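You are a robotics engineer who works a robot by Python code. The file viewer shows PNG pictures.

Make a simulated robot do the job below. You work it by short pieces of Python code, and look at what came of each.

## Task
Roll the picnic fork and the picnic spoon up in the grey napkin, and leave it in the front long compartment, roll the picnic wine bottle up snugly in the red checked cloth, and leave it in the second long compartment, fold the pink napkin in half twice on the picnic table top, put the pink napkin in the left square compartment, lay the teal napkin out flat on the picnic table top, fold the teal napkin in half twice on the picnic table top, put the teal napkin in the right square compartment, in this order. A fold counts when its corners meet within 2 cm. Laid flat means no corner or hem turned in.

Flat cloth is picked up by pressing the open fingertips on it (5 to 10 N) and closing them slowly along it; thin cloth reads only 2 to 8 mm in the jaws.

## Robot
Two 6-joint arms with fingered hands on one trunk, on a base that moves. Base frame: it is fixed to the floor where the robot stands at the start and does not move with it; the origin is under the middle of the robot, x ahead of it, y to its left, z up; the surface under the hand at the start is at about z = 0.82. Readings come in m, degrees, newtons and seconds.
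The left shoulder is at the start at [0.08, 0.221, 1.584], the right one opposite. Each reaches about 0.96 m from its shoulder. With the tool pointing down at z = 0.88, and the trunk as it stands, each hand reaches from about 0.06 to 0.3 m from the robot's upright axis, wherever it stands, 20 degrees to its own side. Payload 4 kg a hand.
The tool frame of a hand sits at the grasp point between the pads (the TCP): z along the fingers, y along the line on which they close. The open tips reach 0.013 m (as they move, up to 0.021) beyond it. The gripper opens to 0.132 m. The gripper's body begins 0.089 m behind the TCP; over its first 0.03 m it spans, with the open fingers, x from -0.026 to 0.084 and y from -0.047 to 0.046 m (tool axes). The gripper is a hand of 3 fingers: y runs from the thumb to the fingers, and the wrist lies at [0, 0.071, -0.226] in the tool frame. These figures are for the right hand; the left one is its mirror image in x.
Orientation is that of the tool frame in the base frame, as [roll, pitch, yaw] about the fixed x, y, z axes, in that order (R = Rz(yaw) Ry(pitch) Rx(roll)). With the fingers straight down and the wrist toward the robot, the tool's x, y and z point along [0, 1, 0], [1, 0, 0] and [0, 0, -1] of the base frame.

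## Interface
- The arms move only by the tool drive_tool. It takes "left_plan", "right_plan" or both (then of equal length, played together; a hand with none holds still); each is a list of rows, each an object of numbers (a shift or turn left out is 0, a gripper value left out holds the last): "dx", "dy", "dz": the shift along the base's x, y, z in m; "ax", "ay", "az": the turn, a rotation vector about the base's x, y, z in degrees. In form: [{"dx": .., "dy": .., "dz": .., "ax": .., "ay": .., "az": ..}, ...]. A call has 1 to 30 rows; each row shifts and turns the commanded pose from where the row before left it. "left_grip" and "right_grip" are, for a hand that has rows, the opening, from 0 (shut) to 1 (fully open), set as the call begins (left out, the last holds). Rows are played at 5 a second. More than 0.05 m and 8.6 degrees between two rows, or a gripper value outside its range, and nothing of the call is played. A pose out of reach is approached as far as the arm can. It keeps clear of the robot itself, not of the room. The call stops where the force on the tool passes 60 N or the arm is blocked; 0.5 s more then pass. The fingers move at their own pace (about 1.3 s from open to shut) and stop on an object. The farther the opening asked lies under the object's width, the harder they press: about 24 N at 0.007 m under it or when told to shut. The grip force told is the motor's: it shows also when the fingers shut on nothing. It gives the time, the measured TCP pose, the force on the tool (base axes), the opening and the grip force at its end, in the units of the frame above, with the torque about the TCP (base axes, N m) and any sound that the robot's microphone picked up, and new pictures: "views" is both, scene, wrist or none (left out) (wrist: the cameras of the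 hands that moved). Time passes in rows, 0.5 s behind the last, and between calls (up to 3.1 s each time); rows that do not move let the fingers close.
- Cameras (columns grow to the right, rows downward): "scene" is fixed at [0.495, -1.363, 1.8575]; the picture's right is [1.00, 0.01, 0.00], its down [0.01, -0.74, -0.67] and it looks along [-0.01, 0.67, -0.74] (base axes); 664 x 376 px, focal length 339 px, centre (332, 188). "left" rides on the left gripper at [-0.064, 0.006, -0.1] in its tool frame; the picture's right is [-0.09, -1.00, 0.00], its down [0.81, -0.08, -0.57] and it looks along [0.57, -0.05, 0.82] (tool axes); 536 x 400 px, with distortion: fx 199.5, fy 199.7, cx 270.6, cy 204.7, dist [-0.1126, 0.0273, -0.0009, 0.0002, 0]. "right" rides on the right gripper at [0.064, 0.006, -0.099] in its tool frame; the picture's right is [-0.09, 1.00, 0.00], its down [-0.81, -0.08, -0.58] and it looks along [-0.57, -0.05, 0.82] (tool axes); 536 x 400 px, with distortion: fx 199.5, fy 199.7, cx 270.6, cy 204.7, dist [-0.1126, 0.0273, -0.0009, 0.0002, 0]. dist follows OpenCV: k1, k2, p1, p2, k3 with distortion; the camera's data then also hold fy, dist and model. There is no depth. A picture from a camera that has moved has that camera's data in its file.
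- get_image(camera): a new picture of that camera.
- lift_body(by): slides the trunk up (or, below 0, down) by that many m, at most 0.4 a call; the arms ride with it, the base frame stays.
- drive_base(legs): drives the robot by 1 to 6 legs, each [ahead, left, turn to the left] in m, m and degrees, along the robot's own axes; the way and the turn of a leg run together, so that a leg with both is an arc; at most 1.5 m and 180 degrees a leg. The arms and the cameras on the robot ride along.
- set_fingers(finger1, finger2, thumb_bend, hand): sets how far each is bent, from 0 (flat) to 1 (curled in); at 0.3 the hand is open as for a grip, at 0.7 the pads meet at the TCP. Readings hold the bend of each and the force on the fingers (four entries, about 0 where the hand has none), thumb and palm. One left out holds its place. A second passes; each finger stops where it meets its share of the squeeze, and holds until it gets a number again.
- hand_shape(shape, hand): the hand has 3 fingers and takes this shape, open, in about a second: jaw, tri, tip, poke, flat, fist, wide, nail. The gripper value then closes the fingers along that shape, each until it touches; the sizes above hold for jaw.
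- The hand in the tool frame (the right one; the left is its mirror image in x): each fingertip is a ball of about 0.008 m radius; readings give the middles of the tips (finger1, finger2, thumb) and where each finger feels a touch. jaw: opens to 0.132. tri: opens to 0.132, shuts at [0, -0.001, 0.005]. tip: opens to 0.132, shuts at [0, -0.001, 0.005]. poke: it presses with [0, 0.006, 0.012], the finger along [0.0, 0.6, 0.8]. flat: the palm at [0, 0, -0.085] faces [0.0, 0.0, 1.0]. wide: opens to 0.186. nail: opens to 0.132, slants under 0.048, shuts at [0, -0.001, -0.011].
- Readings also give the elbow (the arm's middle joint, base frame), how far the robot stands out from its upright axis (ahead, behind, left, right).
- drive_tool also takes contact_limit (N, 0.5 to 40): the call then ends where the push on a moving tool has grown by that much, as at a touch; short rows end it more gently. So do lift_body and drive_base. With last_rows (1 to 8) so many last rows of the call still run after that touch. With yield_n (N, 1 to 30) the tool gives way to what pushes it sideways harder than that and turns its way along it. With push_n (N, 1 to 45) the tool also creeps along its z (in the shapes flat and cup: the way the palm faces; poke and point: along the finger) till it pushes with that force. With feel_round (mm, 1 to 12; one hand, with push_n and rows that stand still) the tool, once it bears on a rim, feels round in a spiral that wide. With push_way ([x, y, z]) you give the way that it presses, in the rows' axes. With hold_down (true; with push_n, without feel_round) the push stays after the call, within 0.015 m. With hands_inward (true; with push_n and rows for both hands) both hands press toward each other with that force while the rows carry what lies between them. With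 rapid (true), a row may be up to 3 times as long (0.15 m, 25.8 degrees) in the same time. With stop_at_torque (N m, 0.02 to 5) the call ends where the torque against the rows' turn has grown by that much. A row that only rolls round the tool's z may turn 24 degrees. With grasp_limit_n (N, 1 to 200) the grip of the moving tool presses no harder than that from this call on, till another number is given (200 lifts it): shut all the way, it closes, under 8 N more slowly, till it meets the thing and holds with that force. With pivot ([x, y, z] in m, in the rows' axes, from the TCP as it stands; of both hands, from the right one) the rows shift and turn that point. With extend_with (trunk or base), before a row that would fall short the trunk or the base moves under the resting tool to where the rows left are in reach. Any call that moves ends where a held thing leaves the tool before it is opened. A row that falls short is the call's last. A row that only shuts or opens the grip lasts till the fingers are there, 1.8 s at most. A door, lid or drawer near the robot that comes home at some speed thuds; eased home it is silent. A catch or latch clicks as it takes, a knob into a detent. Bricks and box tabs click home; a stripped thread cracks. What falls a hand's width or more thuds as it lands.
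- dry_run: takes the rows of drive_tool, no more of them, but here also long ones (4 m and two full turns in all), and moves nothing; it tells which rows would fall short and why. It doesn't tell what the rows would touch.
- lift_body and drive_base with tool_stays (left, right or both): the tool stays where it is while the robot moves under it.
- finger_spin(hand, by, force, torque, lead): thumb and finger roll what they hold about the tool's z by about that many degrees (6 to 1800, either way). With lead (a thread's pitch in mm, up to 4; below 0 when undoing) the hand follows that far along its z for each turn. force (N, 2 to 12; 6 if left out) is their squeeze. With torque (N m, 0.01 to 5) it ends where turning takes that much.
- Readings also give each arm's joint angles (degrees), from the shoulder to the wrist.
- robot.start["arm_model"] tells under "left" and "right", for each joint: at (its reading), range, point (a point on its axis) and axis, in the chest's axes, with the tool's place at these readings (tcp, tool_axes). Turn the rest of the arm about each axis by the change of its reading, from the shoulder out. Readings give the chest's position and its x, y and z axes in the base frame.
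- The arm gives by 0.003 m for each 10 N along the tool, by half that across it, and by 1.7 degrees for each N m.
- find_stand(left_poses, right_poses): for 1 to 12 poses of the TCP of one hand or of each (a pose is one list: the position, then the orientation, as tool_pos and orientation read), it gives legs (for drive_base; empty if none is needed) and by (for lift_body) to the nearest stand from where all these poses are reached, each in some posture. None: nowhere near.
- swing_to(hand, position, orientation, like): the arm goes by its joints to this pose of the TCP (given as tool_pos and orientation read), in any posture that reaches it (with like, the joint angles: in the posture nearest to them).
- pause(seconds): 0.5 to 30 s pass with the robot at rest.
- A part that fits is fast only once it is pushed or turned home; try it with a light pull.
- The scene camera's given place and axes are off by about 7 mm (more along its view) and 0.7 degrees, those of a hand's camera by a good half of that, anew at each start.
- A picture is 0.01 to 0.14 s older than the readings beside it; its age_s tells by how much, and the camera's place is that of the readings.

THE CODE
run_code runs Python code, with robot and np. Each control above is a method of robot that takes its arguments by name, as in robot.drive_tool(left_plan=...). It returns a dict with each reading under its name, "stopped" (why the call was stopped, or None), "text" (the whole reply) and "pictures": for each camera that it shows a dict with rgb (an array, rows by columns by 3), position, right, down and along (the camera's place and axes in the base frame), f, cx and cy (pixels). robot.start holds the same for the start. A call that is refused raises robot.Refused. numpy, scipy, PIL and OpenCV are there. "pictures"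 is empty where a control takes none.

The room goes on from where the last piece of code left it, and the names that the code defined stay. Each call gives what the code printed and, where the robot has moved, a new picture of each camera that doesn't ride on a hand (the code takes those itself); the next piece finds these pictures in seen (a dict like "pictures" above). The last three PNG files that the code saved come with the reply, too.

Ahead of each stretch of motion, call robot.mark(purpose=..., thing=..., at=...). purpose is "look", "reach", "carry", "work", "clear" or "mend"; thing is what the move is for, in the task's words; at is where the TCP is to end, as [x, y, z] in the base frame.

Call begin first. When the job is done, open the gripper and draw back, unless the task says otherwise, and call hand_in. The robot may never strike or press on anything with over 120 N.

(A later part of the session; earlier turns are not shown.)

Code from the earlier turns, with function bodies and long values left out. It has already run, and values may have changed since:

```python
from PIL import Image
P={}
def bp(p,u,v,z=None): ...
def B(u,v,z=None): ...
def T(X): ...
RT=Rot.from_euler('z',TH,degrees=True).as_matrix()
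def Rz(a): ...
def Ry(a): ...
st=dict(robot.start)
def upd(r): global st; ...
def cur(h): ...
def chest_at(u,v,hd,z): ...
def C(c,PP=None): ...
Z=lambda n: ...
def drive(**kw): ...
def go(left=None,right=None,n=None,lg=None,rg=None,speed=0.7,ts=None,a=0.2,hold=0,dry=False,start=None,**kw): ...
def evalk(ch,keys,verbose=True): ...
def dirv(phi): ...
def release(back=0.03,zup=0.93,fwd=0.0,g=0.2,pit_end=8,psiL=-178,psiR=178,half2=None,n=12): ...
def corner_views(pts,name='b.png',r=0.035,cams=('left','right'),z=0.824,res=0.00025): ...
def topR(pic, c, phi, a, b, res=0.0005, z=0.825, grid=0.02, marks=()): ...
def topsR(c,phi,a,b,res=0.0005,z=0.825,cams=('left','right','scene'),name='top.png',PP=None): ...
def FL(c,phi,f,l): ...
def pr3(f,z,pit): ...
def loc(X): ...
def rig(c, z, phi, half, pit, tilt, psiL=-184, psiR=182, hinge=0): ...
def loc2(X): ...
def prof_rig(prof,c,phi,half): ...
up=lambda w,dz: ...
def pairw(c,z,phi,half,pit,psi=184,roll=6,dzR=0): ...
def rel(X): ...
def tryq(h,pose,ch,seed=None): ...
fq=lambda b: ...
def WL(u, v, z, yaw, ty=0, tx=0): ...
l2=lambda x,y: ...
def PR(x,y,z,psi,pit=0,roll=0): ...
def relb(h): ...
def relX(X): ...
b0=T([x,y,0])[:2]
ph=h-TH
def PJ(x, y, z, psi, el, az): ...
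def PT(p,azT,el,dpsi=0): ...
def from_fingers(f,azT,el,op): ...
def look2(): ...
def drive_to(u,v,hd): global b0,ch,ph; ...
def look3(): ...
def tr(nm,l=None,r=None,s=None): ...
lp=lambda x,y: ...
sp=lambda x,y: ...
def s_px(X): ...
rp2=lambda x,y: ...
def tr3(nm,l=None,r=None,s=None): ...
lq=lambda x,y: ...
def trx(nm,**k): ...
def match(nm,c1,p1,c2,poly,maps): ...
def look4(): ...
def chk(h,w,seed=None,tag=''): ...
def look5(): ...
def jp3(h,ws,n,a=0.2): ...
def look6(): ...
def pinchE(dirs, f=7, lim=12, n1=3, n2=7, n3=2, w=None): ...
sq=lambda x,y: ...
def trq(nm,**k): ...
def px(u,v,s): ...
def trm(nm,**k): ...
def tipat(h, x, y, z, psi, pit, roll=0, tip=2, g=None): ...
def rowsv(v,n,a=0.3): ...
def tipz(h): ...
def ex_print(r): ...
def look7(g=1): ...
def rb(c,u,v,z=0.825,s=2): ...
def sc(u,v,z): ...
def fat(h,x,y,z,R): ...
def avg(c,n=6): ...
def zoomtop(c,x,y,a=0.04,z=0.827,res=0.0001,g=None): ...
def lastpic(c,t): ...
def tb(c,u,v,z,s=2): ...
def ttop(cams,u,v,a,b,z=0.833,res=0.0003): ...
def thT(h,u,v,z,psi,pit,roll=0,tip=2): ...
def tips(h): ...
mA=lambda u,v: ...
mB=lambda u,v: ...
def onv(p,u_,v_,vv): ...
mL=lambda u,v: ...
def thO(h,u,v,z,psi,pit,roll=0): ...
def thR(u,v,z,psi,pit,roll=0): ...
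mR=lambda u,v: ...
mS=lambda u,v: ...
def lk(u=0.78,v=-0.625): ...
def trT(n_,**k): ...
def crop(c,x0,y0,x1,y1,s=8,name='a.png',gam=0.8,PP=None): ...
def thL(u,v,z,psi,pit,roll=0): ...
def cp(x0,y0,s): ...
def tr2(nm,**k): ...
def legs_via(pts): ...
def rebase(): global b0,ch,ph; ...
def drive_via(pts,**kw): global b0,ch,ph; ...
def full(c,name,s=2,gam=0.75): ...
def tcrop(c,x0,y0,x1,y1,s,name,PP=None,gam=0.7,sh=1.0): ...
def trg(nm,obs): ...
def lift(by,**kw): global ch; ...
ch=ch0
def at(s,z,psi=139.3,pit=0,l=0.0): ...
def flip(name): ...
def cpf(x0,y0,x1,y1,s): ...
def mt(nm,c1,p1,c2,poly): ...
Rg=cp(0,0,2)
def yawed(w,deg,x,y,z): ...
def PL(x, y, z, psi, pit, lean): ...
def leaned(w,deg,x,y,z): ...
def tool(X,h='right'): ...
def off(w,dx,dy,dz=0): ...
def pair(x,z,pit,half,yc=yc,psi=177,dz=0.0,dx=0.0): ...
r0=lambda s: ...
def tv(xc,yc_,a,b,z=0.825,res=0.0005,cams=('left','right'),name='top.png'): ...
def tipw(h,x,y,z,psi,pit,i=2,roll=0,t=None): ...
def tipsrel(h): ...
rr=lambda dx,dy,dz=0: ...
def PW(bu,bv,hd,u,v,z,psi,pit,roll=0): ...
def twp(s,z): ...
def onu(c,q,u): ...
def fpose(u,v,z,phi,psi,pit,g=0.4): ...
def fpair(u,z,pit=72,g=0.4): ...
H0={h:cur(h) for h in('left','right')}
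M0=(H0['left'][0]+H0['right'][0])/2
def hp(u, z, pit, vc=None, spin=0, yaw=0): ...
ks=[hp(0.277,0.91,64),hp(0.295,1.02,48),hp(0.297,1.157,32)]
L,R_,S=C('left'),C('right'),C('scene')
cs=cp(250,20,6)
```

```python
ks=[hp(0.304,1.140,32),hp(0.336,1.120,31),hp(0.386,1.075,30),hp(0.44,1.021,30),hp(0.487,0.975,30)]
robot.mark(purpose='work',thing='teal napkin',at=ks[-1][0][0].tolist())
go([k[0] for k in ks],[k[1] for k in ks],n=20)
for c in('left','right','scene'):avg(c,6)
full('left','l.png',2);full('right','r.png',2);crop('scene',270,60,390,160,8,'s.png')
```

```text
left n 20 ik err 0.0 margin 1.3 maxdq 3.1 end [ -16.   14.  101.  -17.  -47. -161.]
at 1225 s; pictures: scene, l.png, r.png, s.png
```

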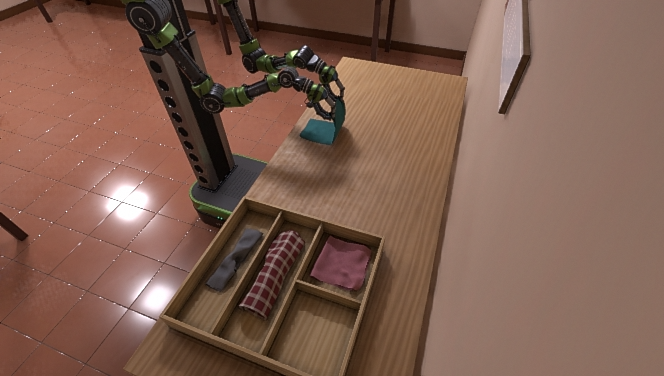

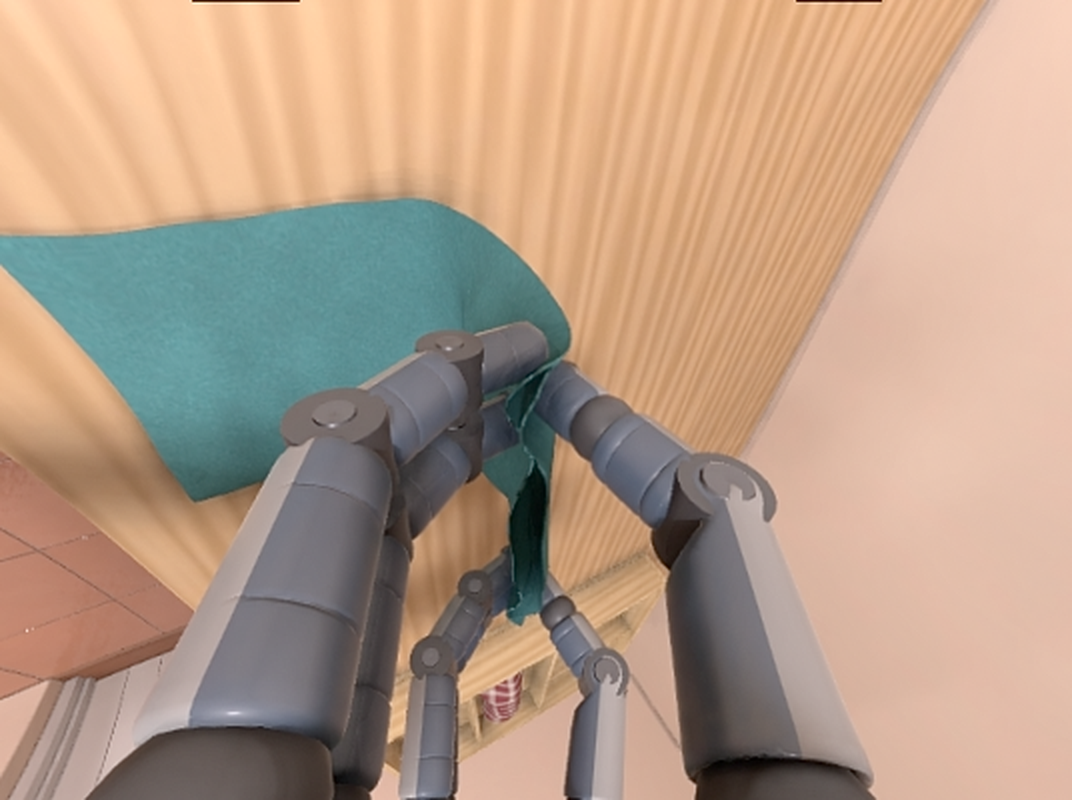

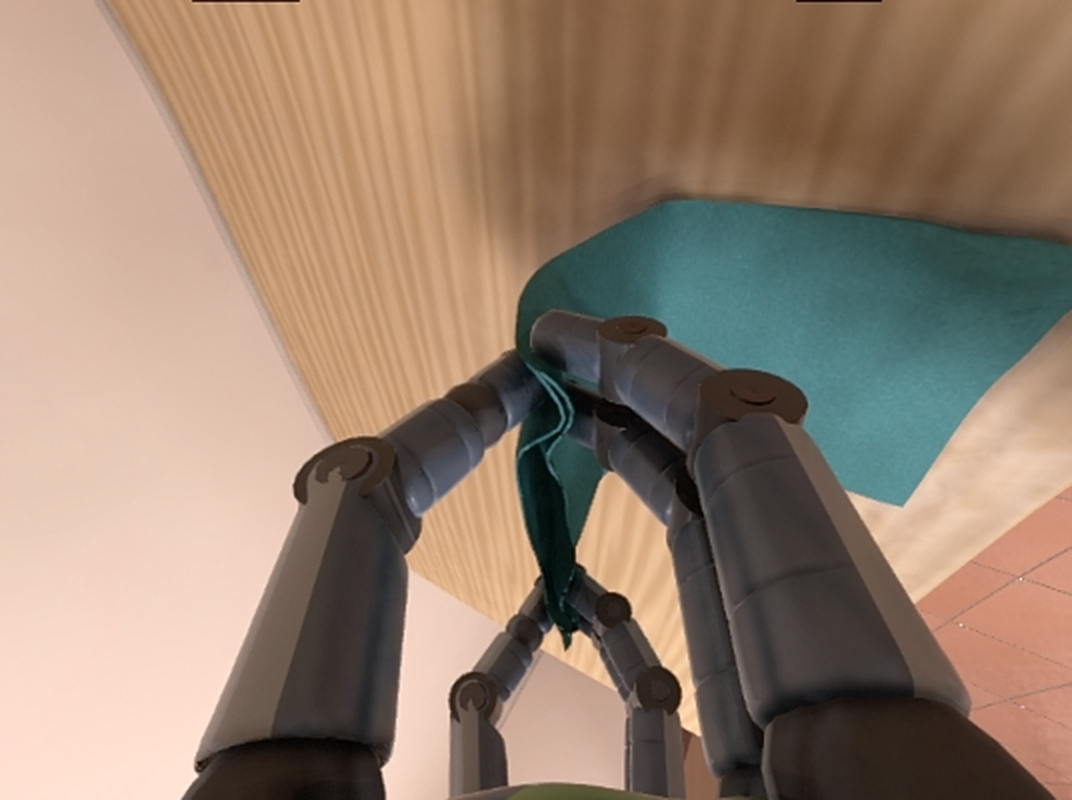

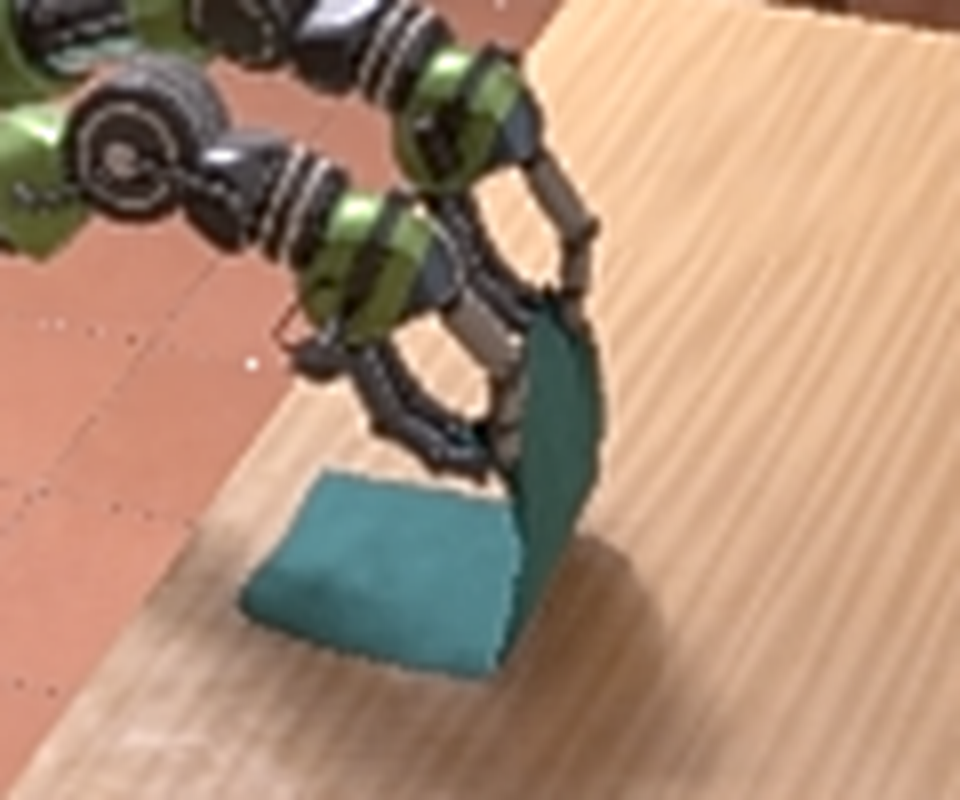

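```python
L,R_,S=C('left'),C('right'),C('scene');cs=cp(270,60,8)
print('R corner',T(bp(L,*Rg(192,500),0.824)).round(3),T(bp(S,*cs(240,603),0.824)).round(3))
print('L corner',T(bp(R_,*Rg(905,505),0.824)).round(3),T(bp(S,*cs(325,470),0.824)).round(3))
def tvT(u,v,a,b,z=0.824,res=0.0004,cams=('left','right'),name='top.png',gam=1.0):
    ims=[]
    for c in cams:
        pic=dict(C(c)); f=P[c].get('f32',P[c]['rgb']).astype(float); m=f[...,1]>1.25*f[...,0]
        g=0.85*255/np.percentile(f[m][:,1],99) if m.sum()>30 else 1
        pic['rgb']=(np.clip(f*g/255,0,1)**gam*255).astype(np.uint8)
        ims.append(topR(pic,(u,v),0,a,b,res,z,grid=0.02))
    Image.fromarray(np.hstack(ims)).save(name)
tvT(0.42,0.08,0.12,0.12)
```

```text
R corner [ 0.322 -0.002  0.824] [0.328 0.017 0.824]
L corner [0.317 0.155 0.824] [0.326 0.155 0.824]
at 1225 s; pictures: top.png
```

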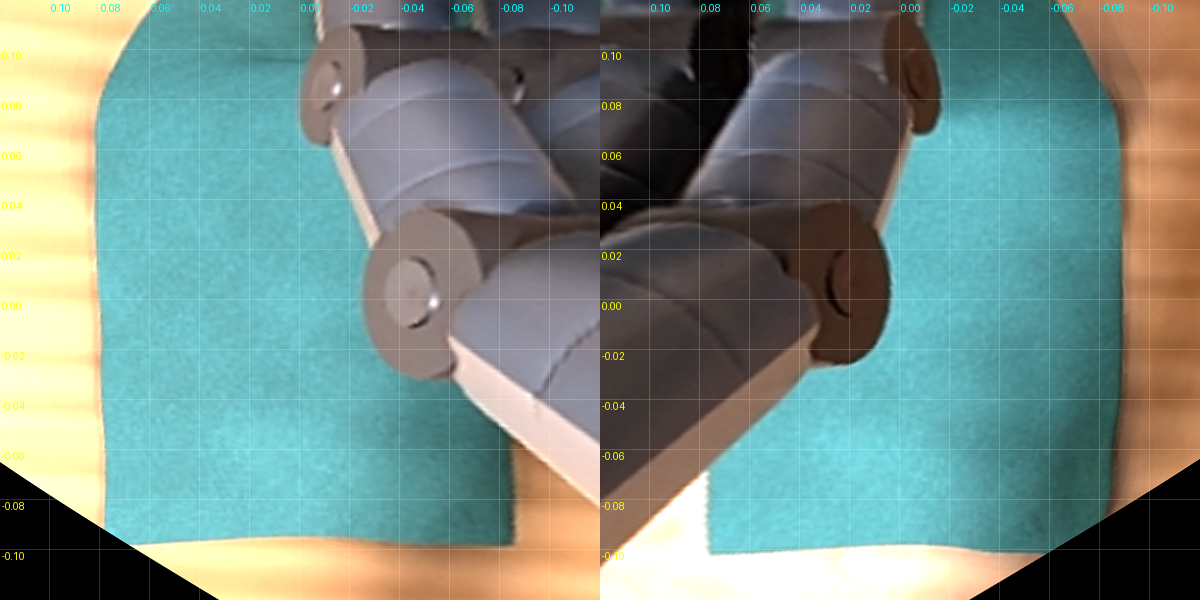

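```python
vc=0.0735
ks=[hp(0.45,0.968,30,vc,-0.3),hp(0.415,0.946,31,vc,-0.6),hp(0.391,0.92,33,vc,-1),hp(0.369,0.89,35,vc,-1)]
robot.mark(purpose='work',thing='teal napkin',at=hp(0.346,0.857,36,vc,-1)[0][0].tolist())
go([k[0] for k in ks],[k[1] for k in ks],n=14)
for c in('left','right','scene'):avg(c,6)
full('left','l.png',2);full('right','r.png',2);crop('scene',270,80,370,160,9,'s.png')
```

```text
at 1229 s; pictures: scene, l.png, r.png, s.png
```

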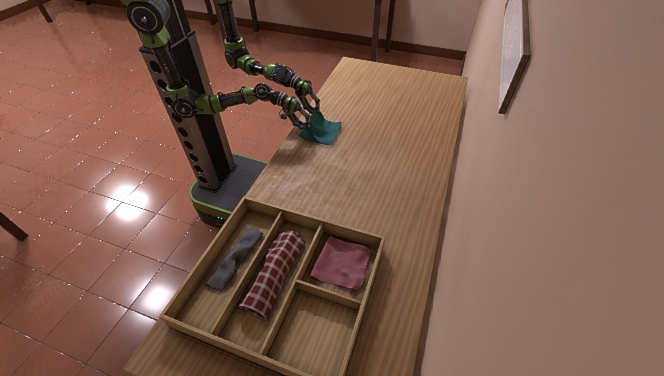

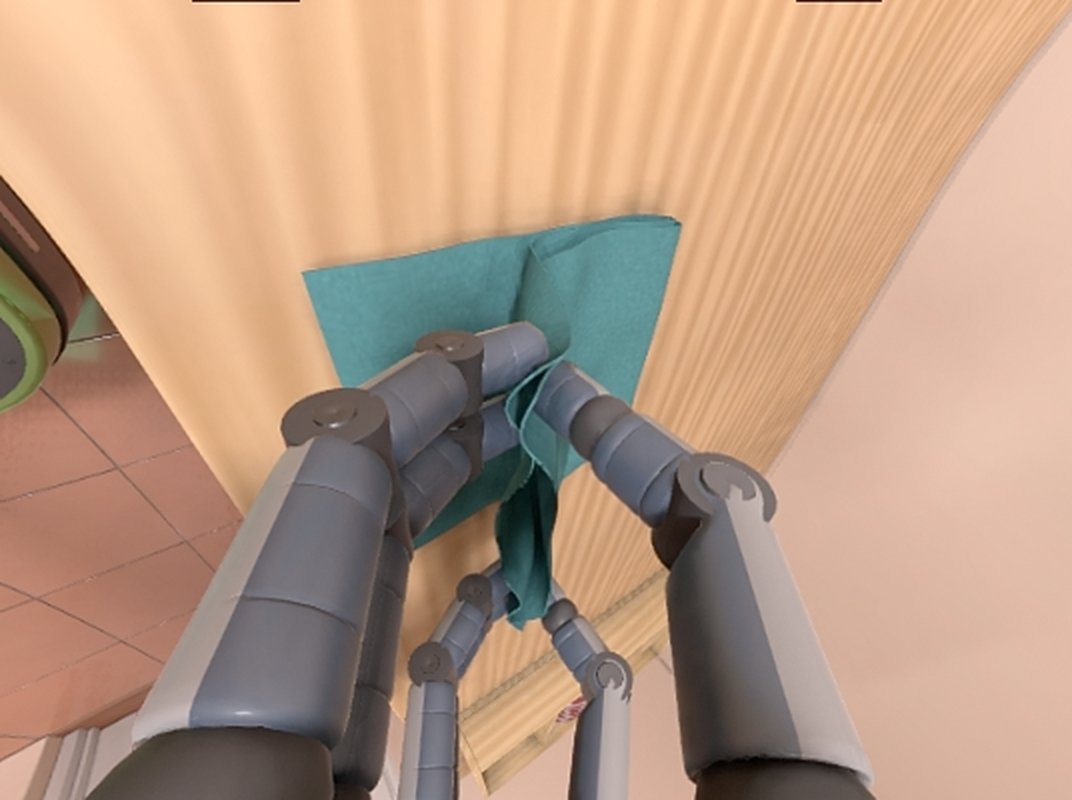

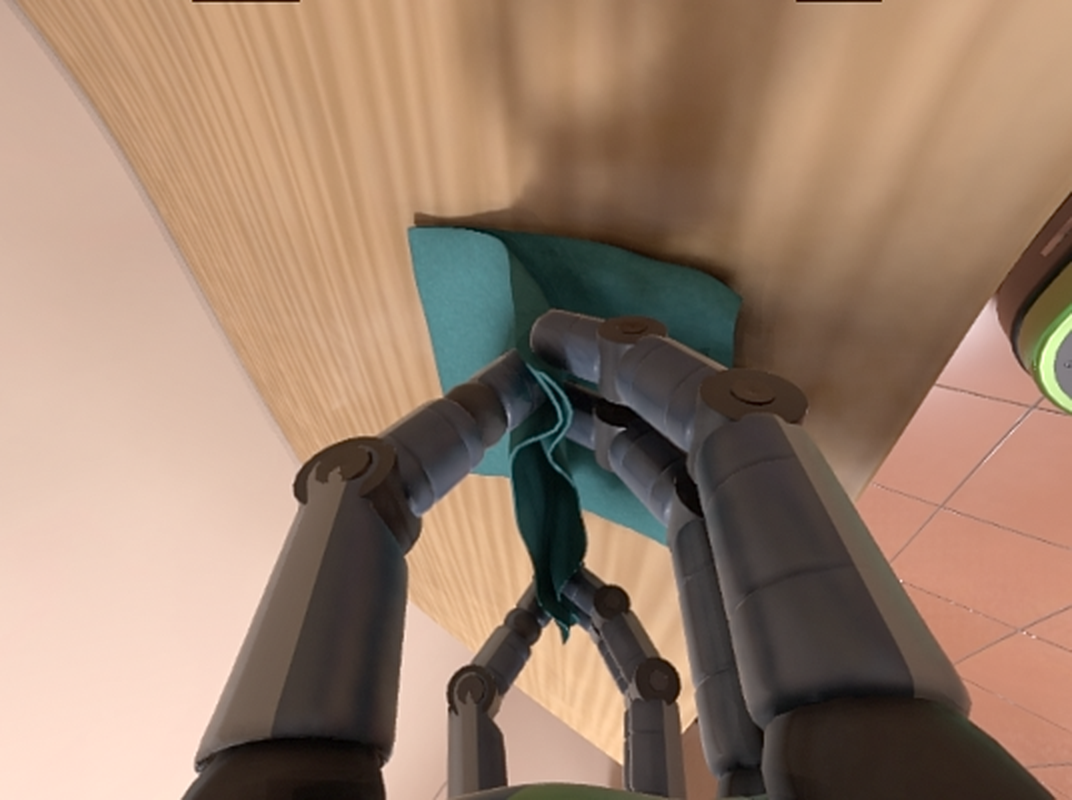

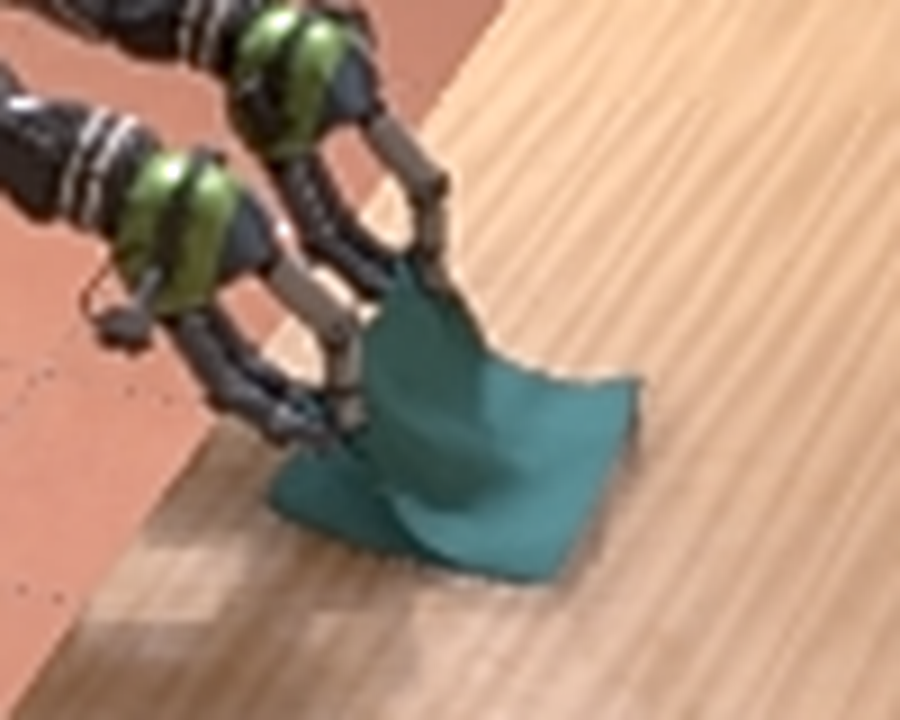

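```python
L,R_,S=C('left'),C('right'),C('scene');cs=cp(270,80,9)
print('L low corner',T(bp(L,*Rg(302,272),0.824)).round(3))
print('R low corner',[T(bp(R_,*Rg(742,298),z)).round(3) for z in(0.824,0.834)]); trg('Rlow',[(R_,*Rg(742,298)),(S,*cs(268,497))])
trg('crease L',[(L,*Rg(681,224)),(S,*cs(640,378))]);trg('crease R',[(R_,*Rg(408,228)),(S,*cs(552,583))])
trg('crease L2',[(L,*Rg(681,224)),(R_,*Rg(462,475))]) 
print([T(bp(L,*Rg(681,224),z)).round(3) for z in(0.825,0.83,0.835)],[T(bp(R_,*Rg(408,228),z)).round(3) for z in(0.825,0.83,0.835)])
tcrop('left',140,95,350,215,5,'l.png',gam=0.9);tcrop('right',195,95,385,200,5,'r.png',gam=0.8)
```

```text
L low corner [0.321 0.158 0.824]
R low corner [array([0.329, 0.001, 0.824]), array([ 0.328, -0.003,  0.834])]
Rlow [0.331 0.    0.836] rel [ 0.543 -0.059  0.836] [0.004 0.004]
crease L [0.486 0.16  0.839] rel [0.694 0.105 0.839] [0.001 0.001]
crease R [ 0.495 -0.008  0.831] rel [ 0.707 -0.064  0.831] [0.001 0.001]
crease L2 [0.484 0.161 0.843] rel [0.692 0.105 0.843] [0.003 0.003]
[array([0.504, 0.155, 0.825]), array([0.497, 0.157, 0.83 ]), array([0.49 , 0.159, 0.835])] [array([ 0.502, -0.008,  0.825]), array([ 0.496, -0.009,  0.83 ]), array([ 0.489, -0.011,  0.835])]
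at 1229 s; pictures: l.png, r.png
```

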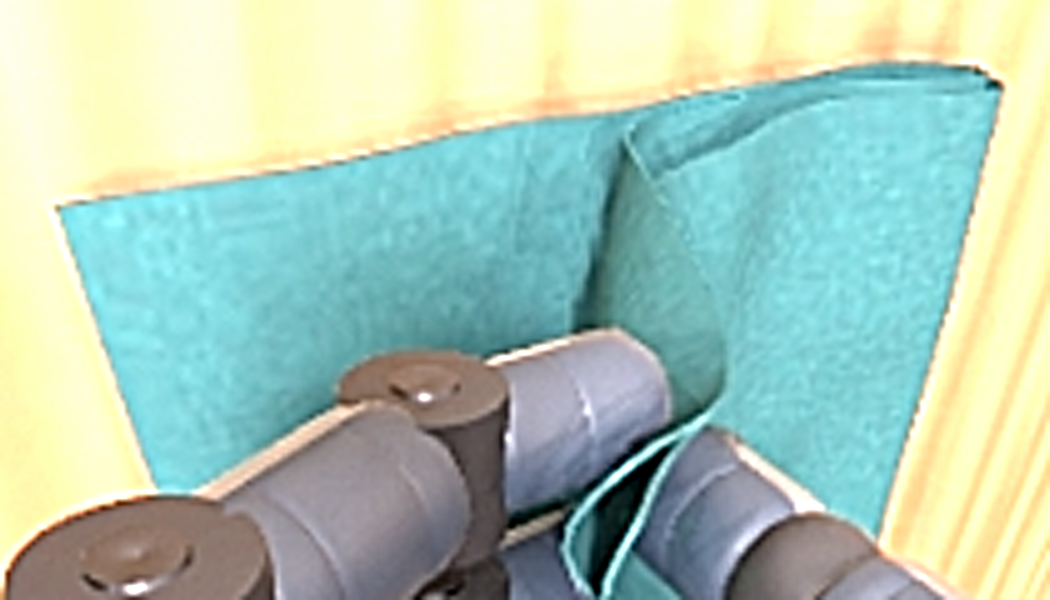

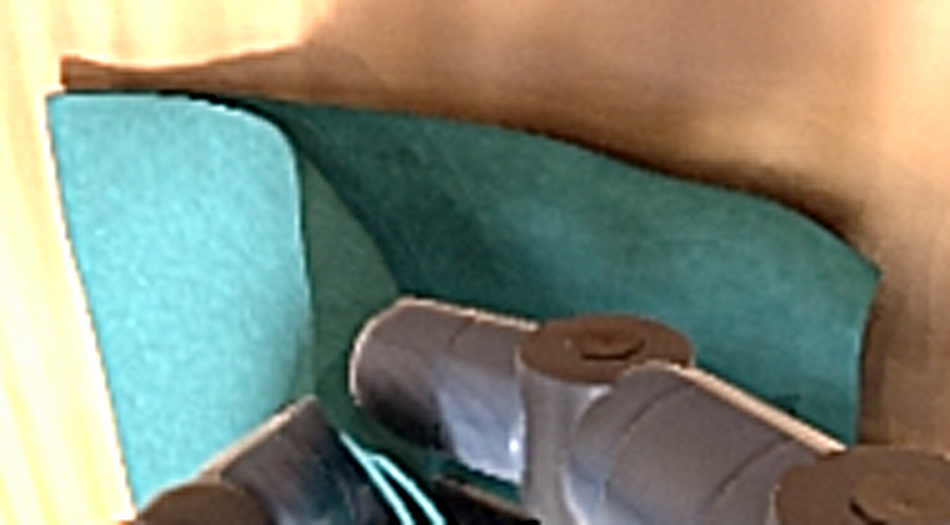

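```python
ks=[hp(0.357,0.873,36,vc,-0.5),hp(0.348,0.858,36,vc,0)]
robot.mark(purpose='work',thing='teal napkin',at=ks[-1][0][0].tolist())
go([k[0] for k in ks],[k[1] for k in ks],n=6)
for c in('left','right','scene'):avg(c,6)
full('left','l.png',2);full('right','r.png',2);crop('scene',270,80,370,160,9,'s.png')
```

```text
at 1231 s; pictures: scene, l.png, r.png, s.png
```

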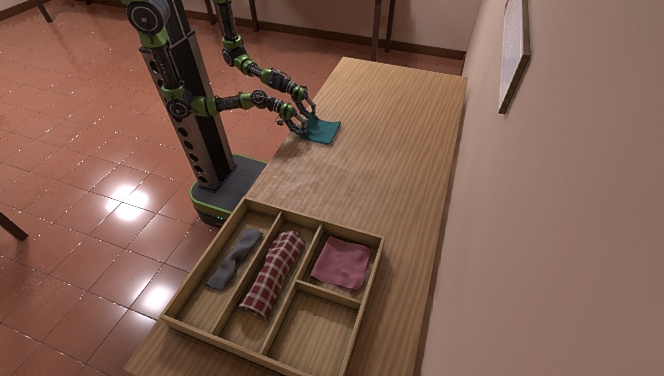

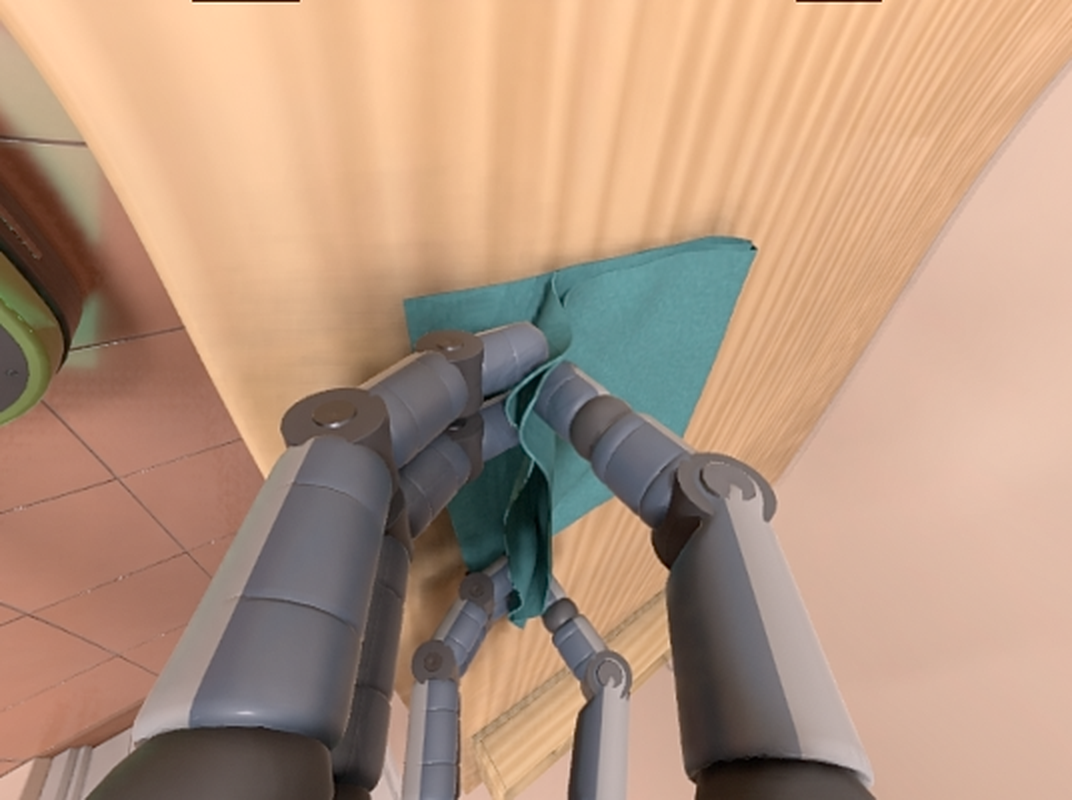

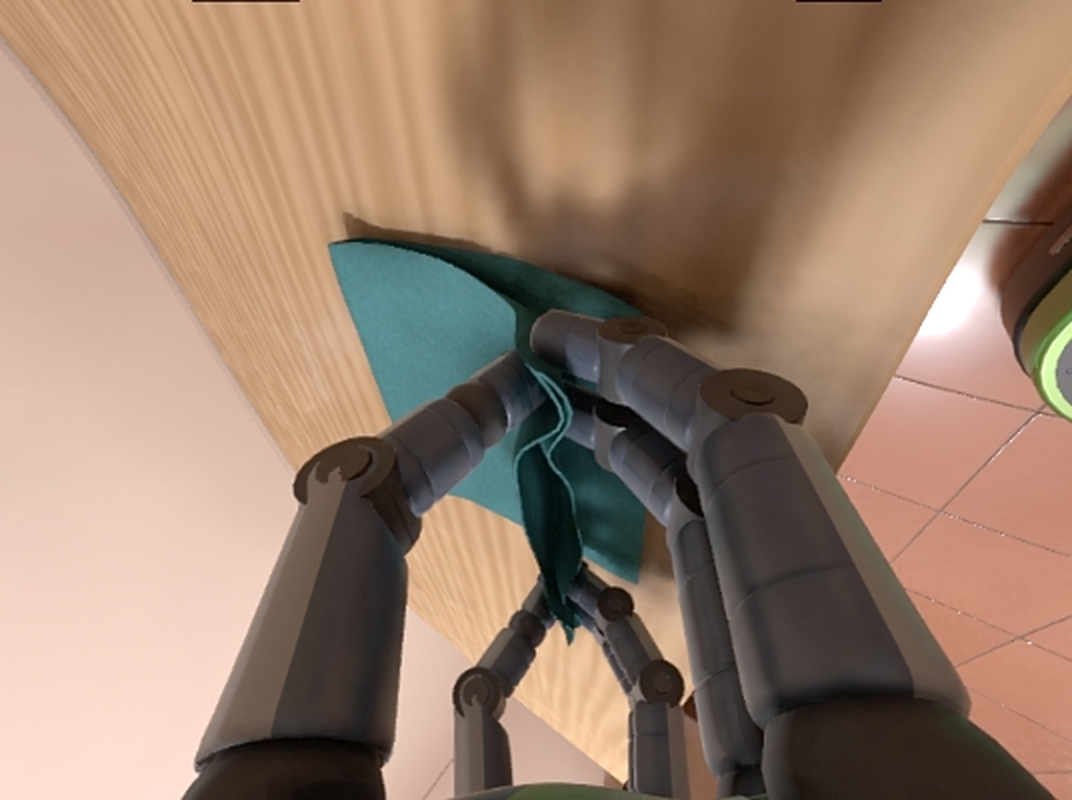

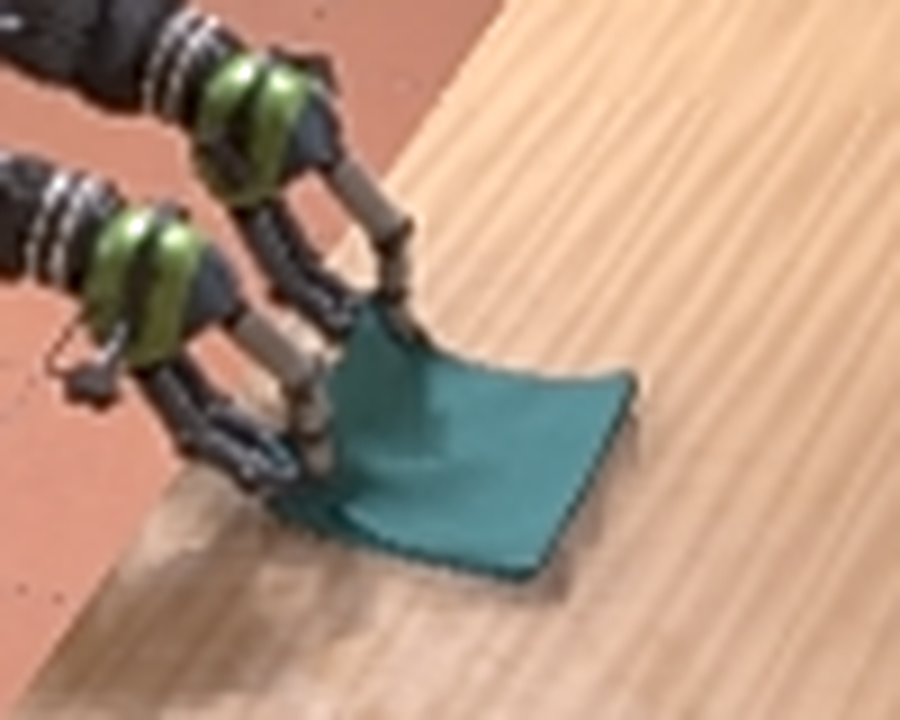

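```python
L,R_,S=C('left'),C('right'),C('scene');cs=cp(270,80,9)
trg('L low corner',[(L,*Rg(404,298)),(R_,*Rg(638,583))])
print(T(bp(L,*Rg(404,298),0.824)).round(3),T(bp(L,*Rg(466,571),0.826)).round(3))
trg('crease L',[(L,*Rg(757,249)),(S,*cs(636,372))]);trg('crease R',[(R_,*Rg(329,244)),(S,*cs(537,575))])
for h,x in(('left',[-0.017,0.003,-0.018]),('right',[0.01,0,-0.015])):
    p,R=cur(h);print(h,T(p).round(3),T(p+R@np.array(x)).round(3),tips(h),st[h+'_force'])
```

```text
L low corner [0.321 0.157 0.823] rel [0.529 0.097 0.823] [0.001 0.001]
[0.321 0.157 0.824] [ 0.331 -0.003  0.826]
crease L [0.483 0.159 0.842] rel [0.691 0.104 0.842] [0.002 0.002]
crease R [ 0.488 -0.01   0.837] rel [ 0.7   -0.066  0.837] [0. 0.]
left [0.347 0.135 0.859] [0.335 0.154 0.871] [array([0.346, 0.147, 0.85 ]), array([0.345, 0.122, 0.851]), array([0.354, 0.135, 0.857])] [0.5, -0.4, 0.4]
right [0.349 0.011 0.856] [0.34  0.    0.867] [array([ 0.348, -0.   ,  0.848]), array([0.347, 0.024, 0.848]), array([0.356, 0.012, 0.855])] [0.0, 0.8, 0.4]
at 1231 s; pictures: none, as the robot has not moved
```

```python
robot.mark(purpose='clear',thing='teal napkin',at=hp(0.30,0.92,36,vc,0)[0][0].tolist())
drive(left_plan=Z(3),right_plan=Z(3),left_grip=0.25,right_grip=0.25)
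for c in('left','right'):avg(c,3)
full('left','l.png',2);full('right','r.png',2)
print(tips('left'),tips('right'))
```

```text
[array([0.328, 0.146, 0.838]), array([0.327, 0.122, 0.84 ]), array([0.367, 0.134, 0.87 ])] [array([ 0.332, -0.   ,  0.836]), array([0.33 , 0.024, 0.837]), array([0.372, 0.012, 0.868])]
at 1233 s; pictures: scene, l.png, r.png
```

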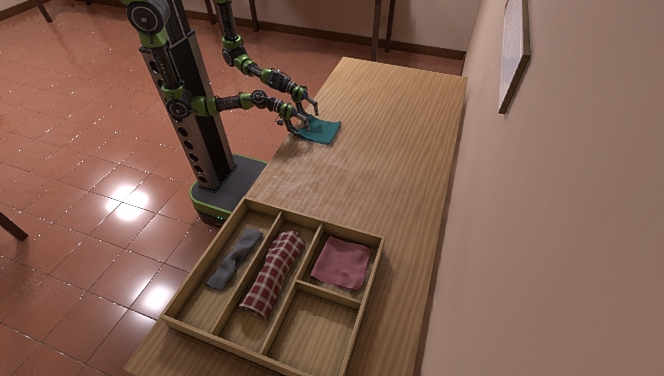

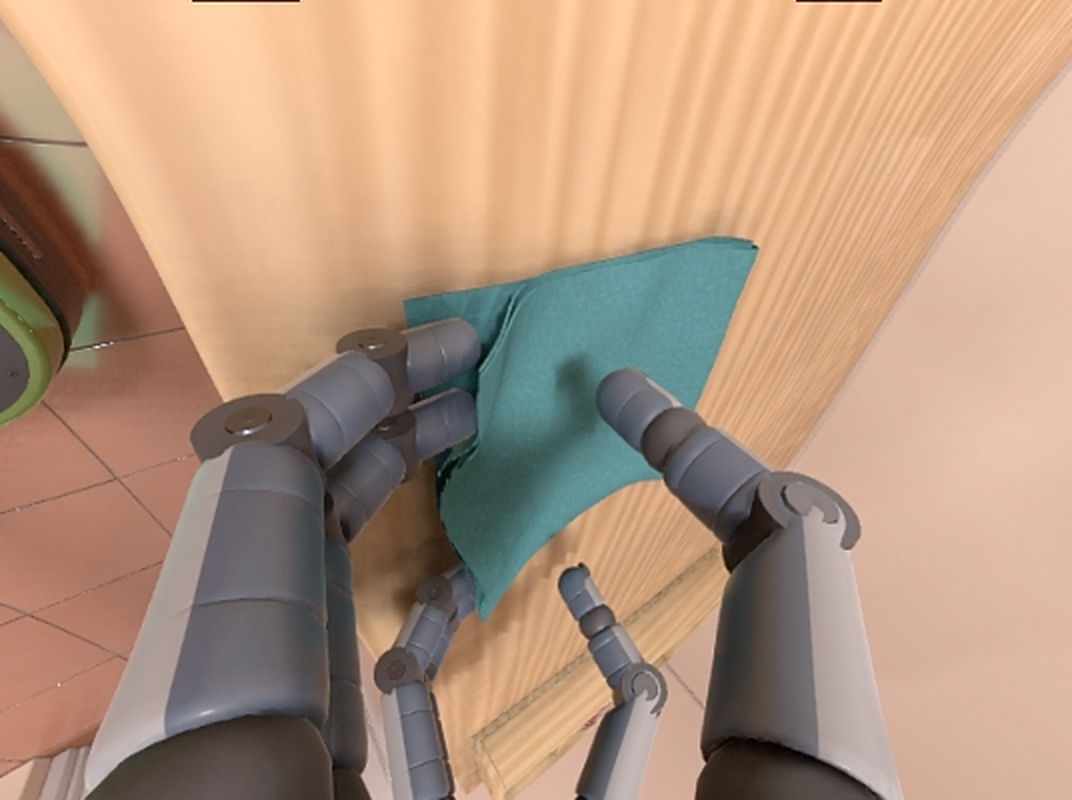

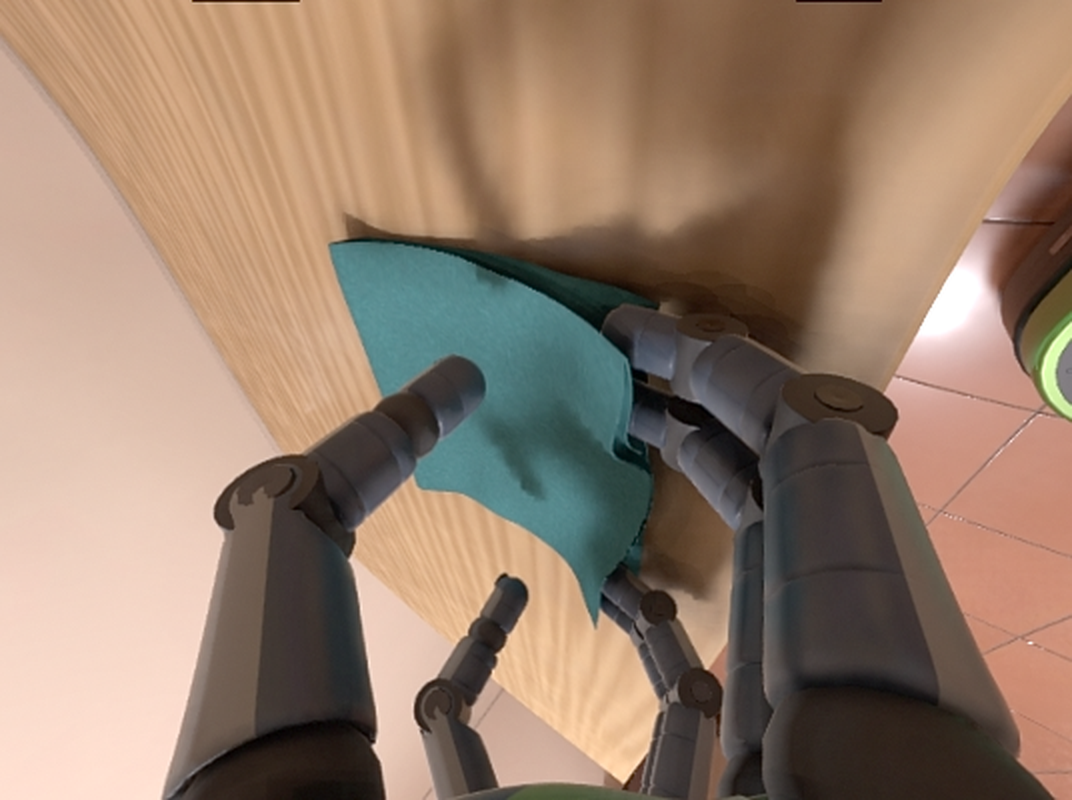

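```python
# pink carry
ks=[hp(0.33,0.860,36,vc),hp(0.308,0.862,36,vc),hp(0.305,0.895,32,vc),hp(0.345,0.935,20,vc),hp(0.405,0.93,8,vc)]
evalk(ch,ks+[hp(0.418,0.838,0,vc),hp(0.325,0.838,0,vc)])
robot.mark(purpose='clear',thing='teal napkin',at=ks[-1][0][0].tolist())
go([k[0] for k in ks],[k[1] for k in ks],n=18,ts=[0,1.2,2.4,3.6,5.2,7],dry=True);
```

```text
[-27, -13, 108, -50, -31, -125] [-29, -11, 106, -50, -30, -125] hh 0.042
     [-29, -16, 111, -53, -33, -122] [-31, -14, 109, -53, -31, -123] hh 0.042
     [-28, -14, 118, -39, -40, -137] [-30, -12, 115, -39, -39, -137] hh 0.042
     [-22, -1, 118, -19, -59, -156] [-24, 0, 115, -19, -58, -157] hh 0.042
     [-17, 14, 103, -10, -70, -162] [-19, 15, 100, -10, -68, -163] hh 0.042
     [-15, 17, 84, -8, -62, -162] [-18, 19, 80, -8, -60, -162] hh 0.042
     [-19, 4, 102, -10, -67, -159] [-22, 5, 99, -10, -65, -159] hh 0.042
left n 18 ik err 0.0 margin 9.1 maxdq 6.8 end [ -16.   14.  103.  -10.  -70. -163.]
right n 18 ik err 0.0001 margin 9.7 maxdq 6.8 end [ -20.   16.   99.  -10.  -68. -162.]
every row is in reach
at 1233 s; pictures: scene
```

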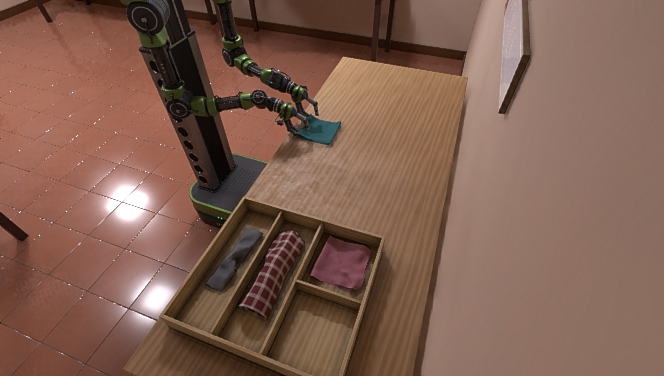

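```python
go([k[0] for k in ks],[k[1] for k in ks],n=18,ts=[0,1.2,2.4,3.6,5.2,7])
upd(robot.pause(seconds=1.5))
for c in('left','right','scene'):avg(c,8)
full('left','l.png',2);full('right','r.png',2);crop('scene',280,90,360,160,11,'s.png')
```

```text
at 1238 s; pictures: scene, l.png, r.png, s.png
```

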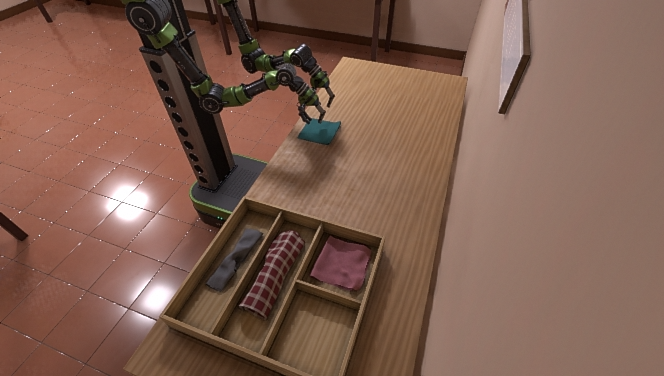

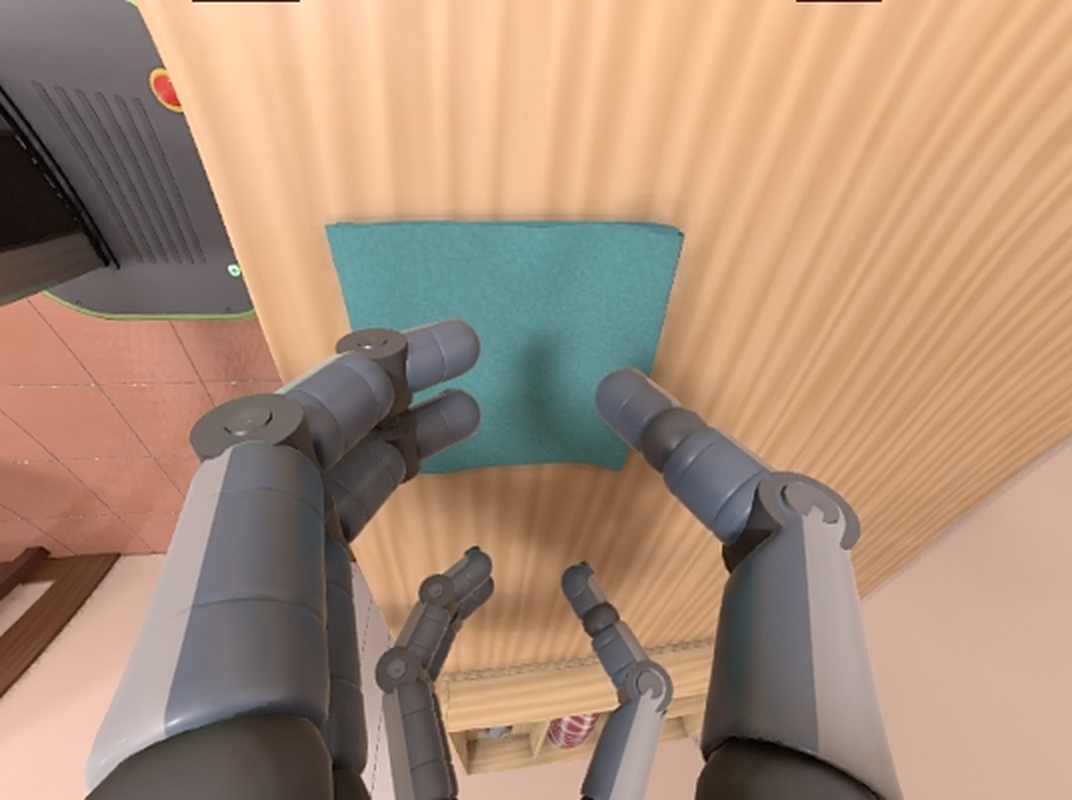

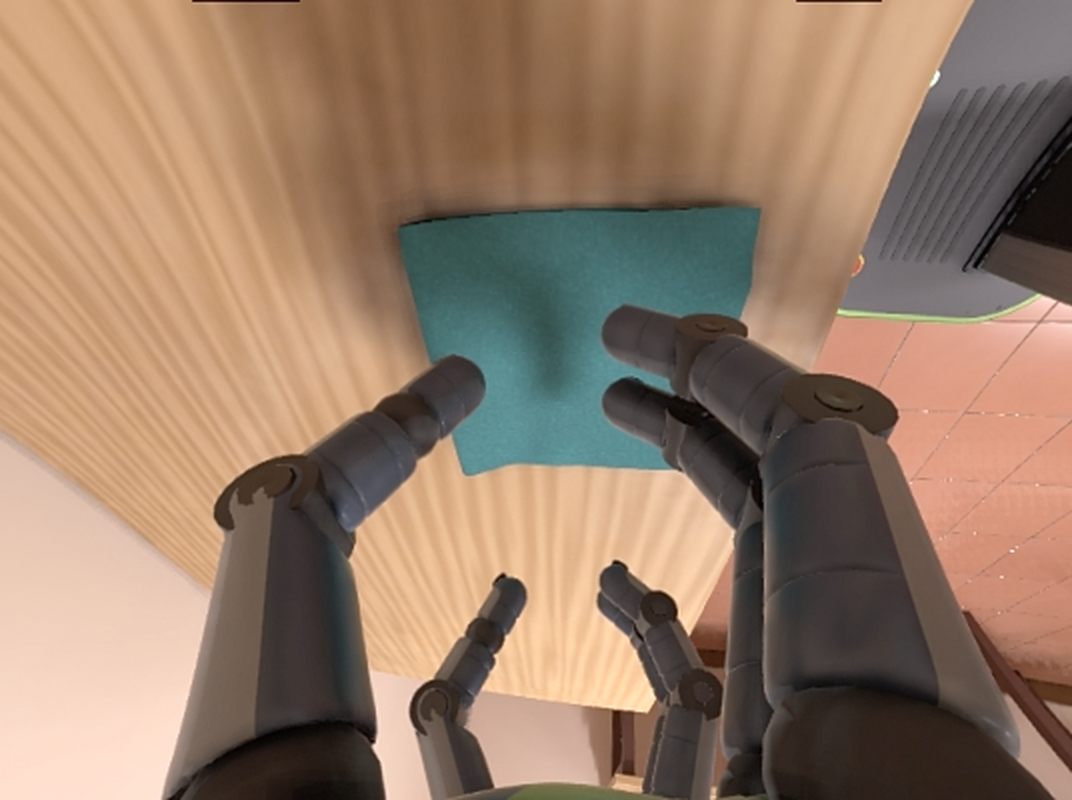

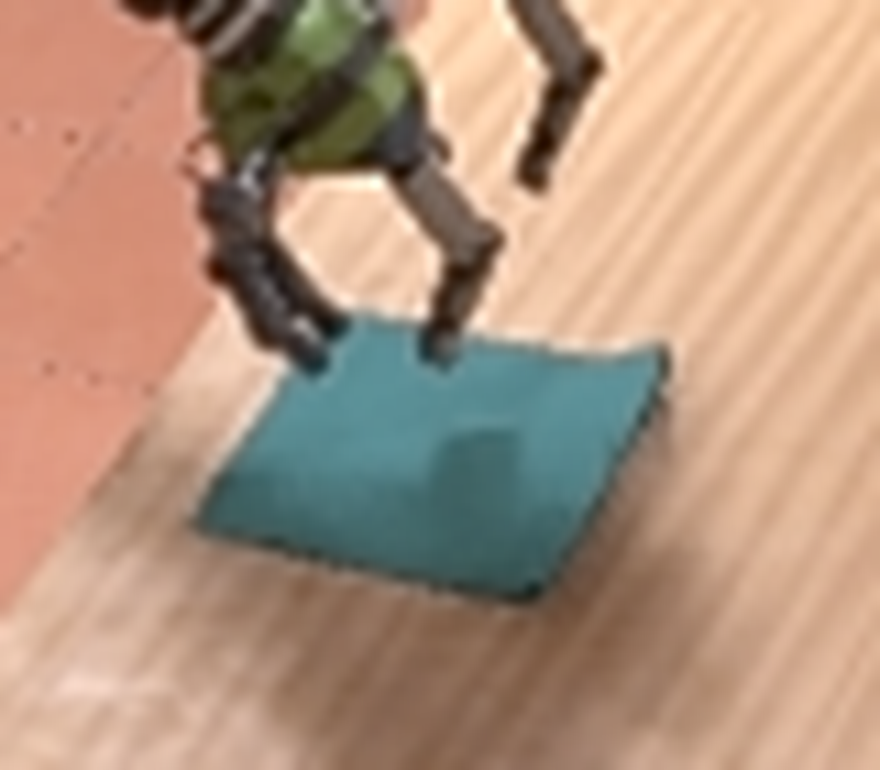

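```python
L,R_,S=C('left'),C('right'),C('scene');cs=cp(280,90,11)
for z in(0.826,0.83,0.834):print(z,T(bp(L,*Rg(326,226),z)).round(3),T(bp(R_,*Rg(761,208),z)).round(3))
trg('topL',[(L,*Rg(326,226)),(S,*cs(345,315))]);trg('topR',[(R_,*Rg(761,208)),(S,*cs(192,525))])
trg('crL',[(L,*Rg(684,235)),(R_,*Rg(467,475))]);trg('crR',[(L,*Rg(621,471)),(R_,*Rg(399,230))])
tcrop('left',155,100,215,150,14,'l.png',gam=1.0);tcrop('right',335,92,395,142,14,'r.png',gam=0.8);tcrop('left',295,100,355,150,14,'l2.png',gam=1.0)
```

```text
0.826 [0.318 0.157 0.826] [ 0.322 -0.013  0.826]
0.83 [0.319 0.158 0.83 ] [ 0.323 -0.014  0.83 ]
0.834 [0.321 0.159 0.834] [ 0.325 -0.015  0.834]
topL [0.323 0.158 0.824] rel [0.531 0.099 0.824] [0.006 0.006]
topR [ 0.327 -0.015  0.835] rel [ 0.539 -0.074  0.835] [0.002 0.002]
crL [0.485 0.161 0.84 ] rel [0.693 0.105 0.84 ] [0. 0.]
crR [ 0.488 -0.01   0.835] rel [ 0.7   -0.065  0.835] [0.001 0.001]
at 1238 s; pictures: l.png, r.png, l2.png
```

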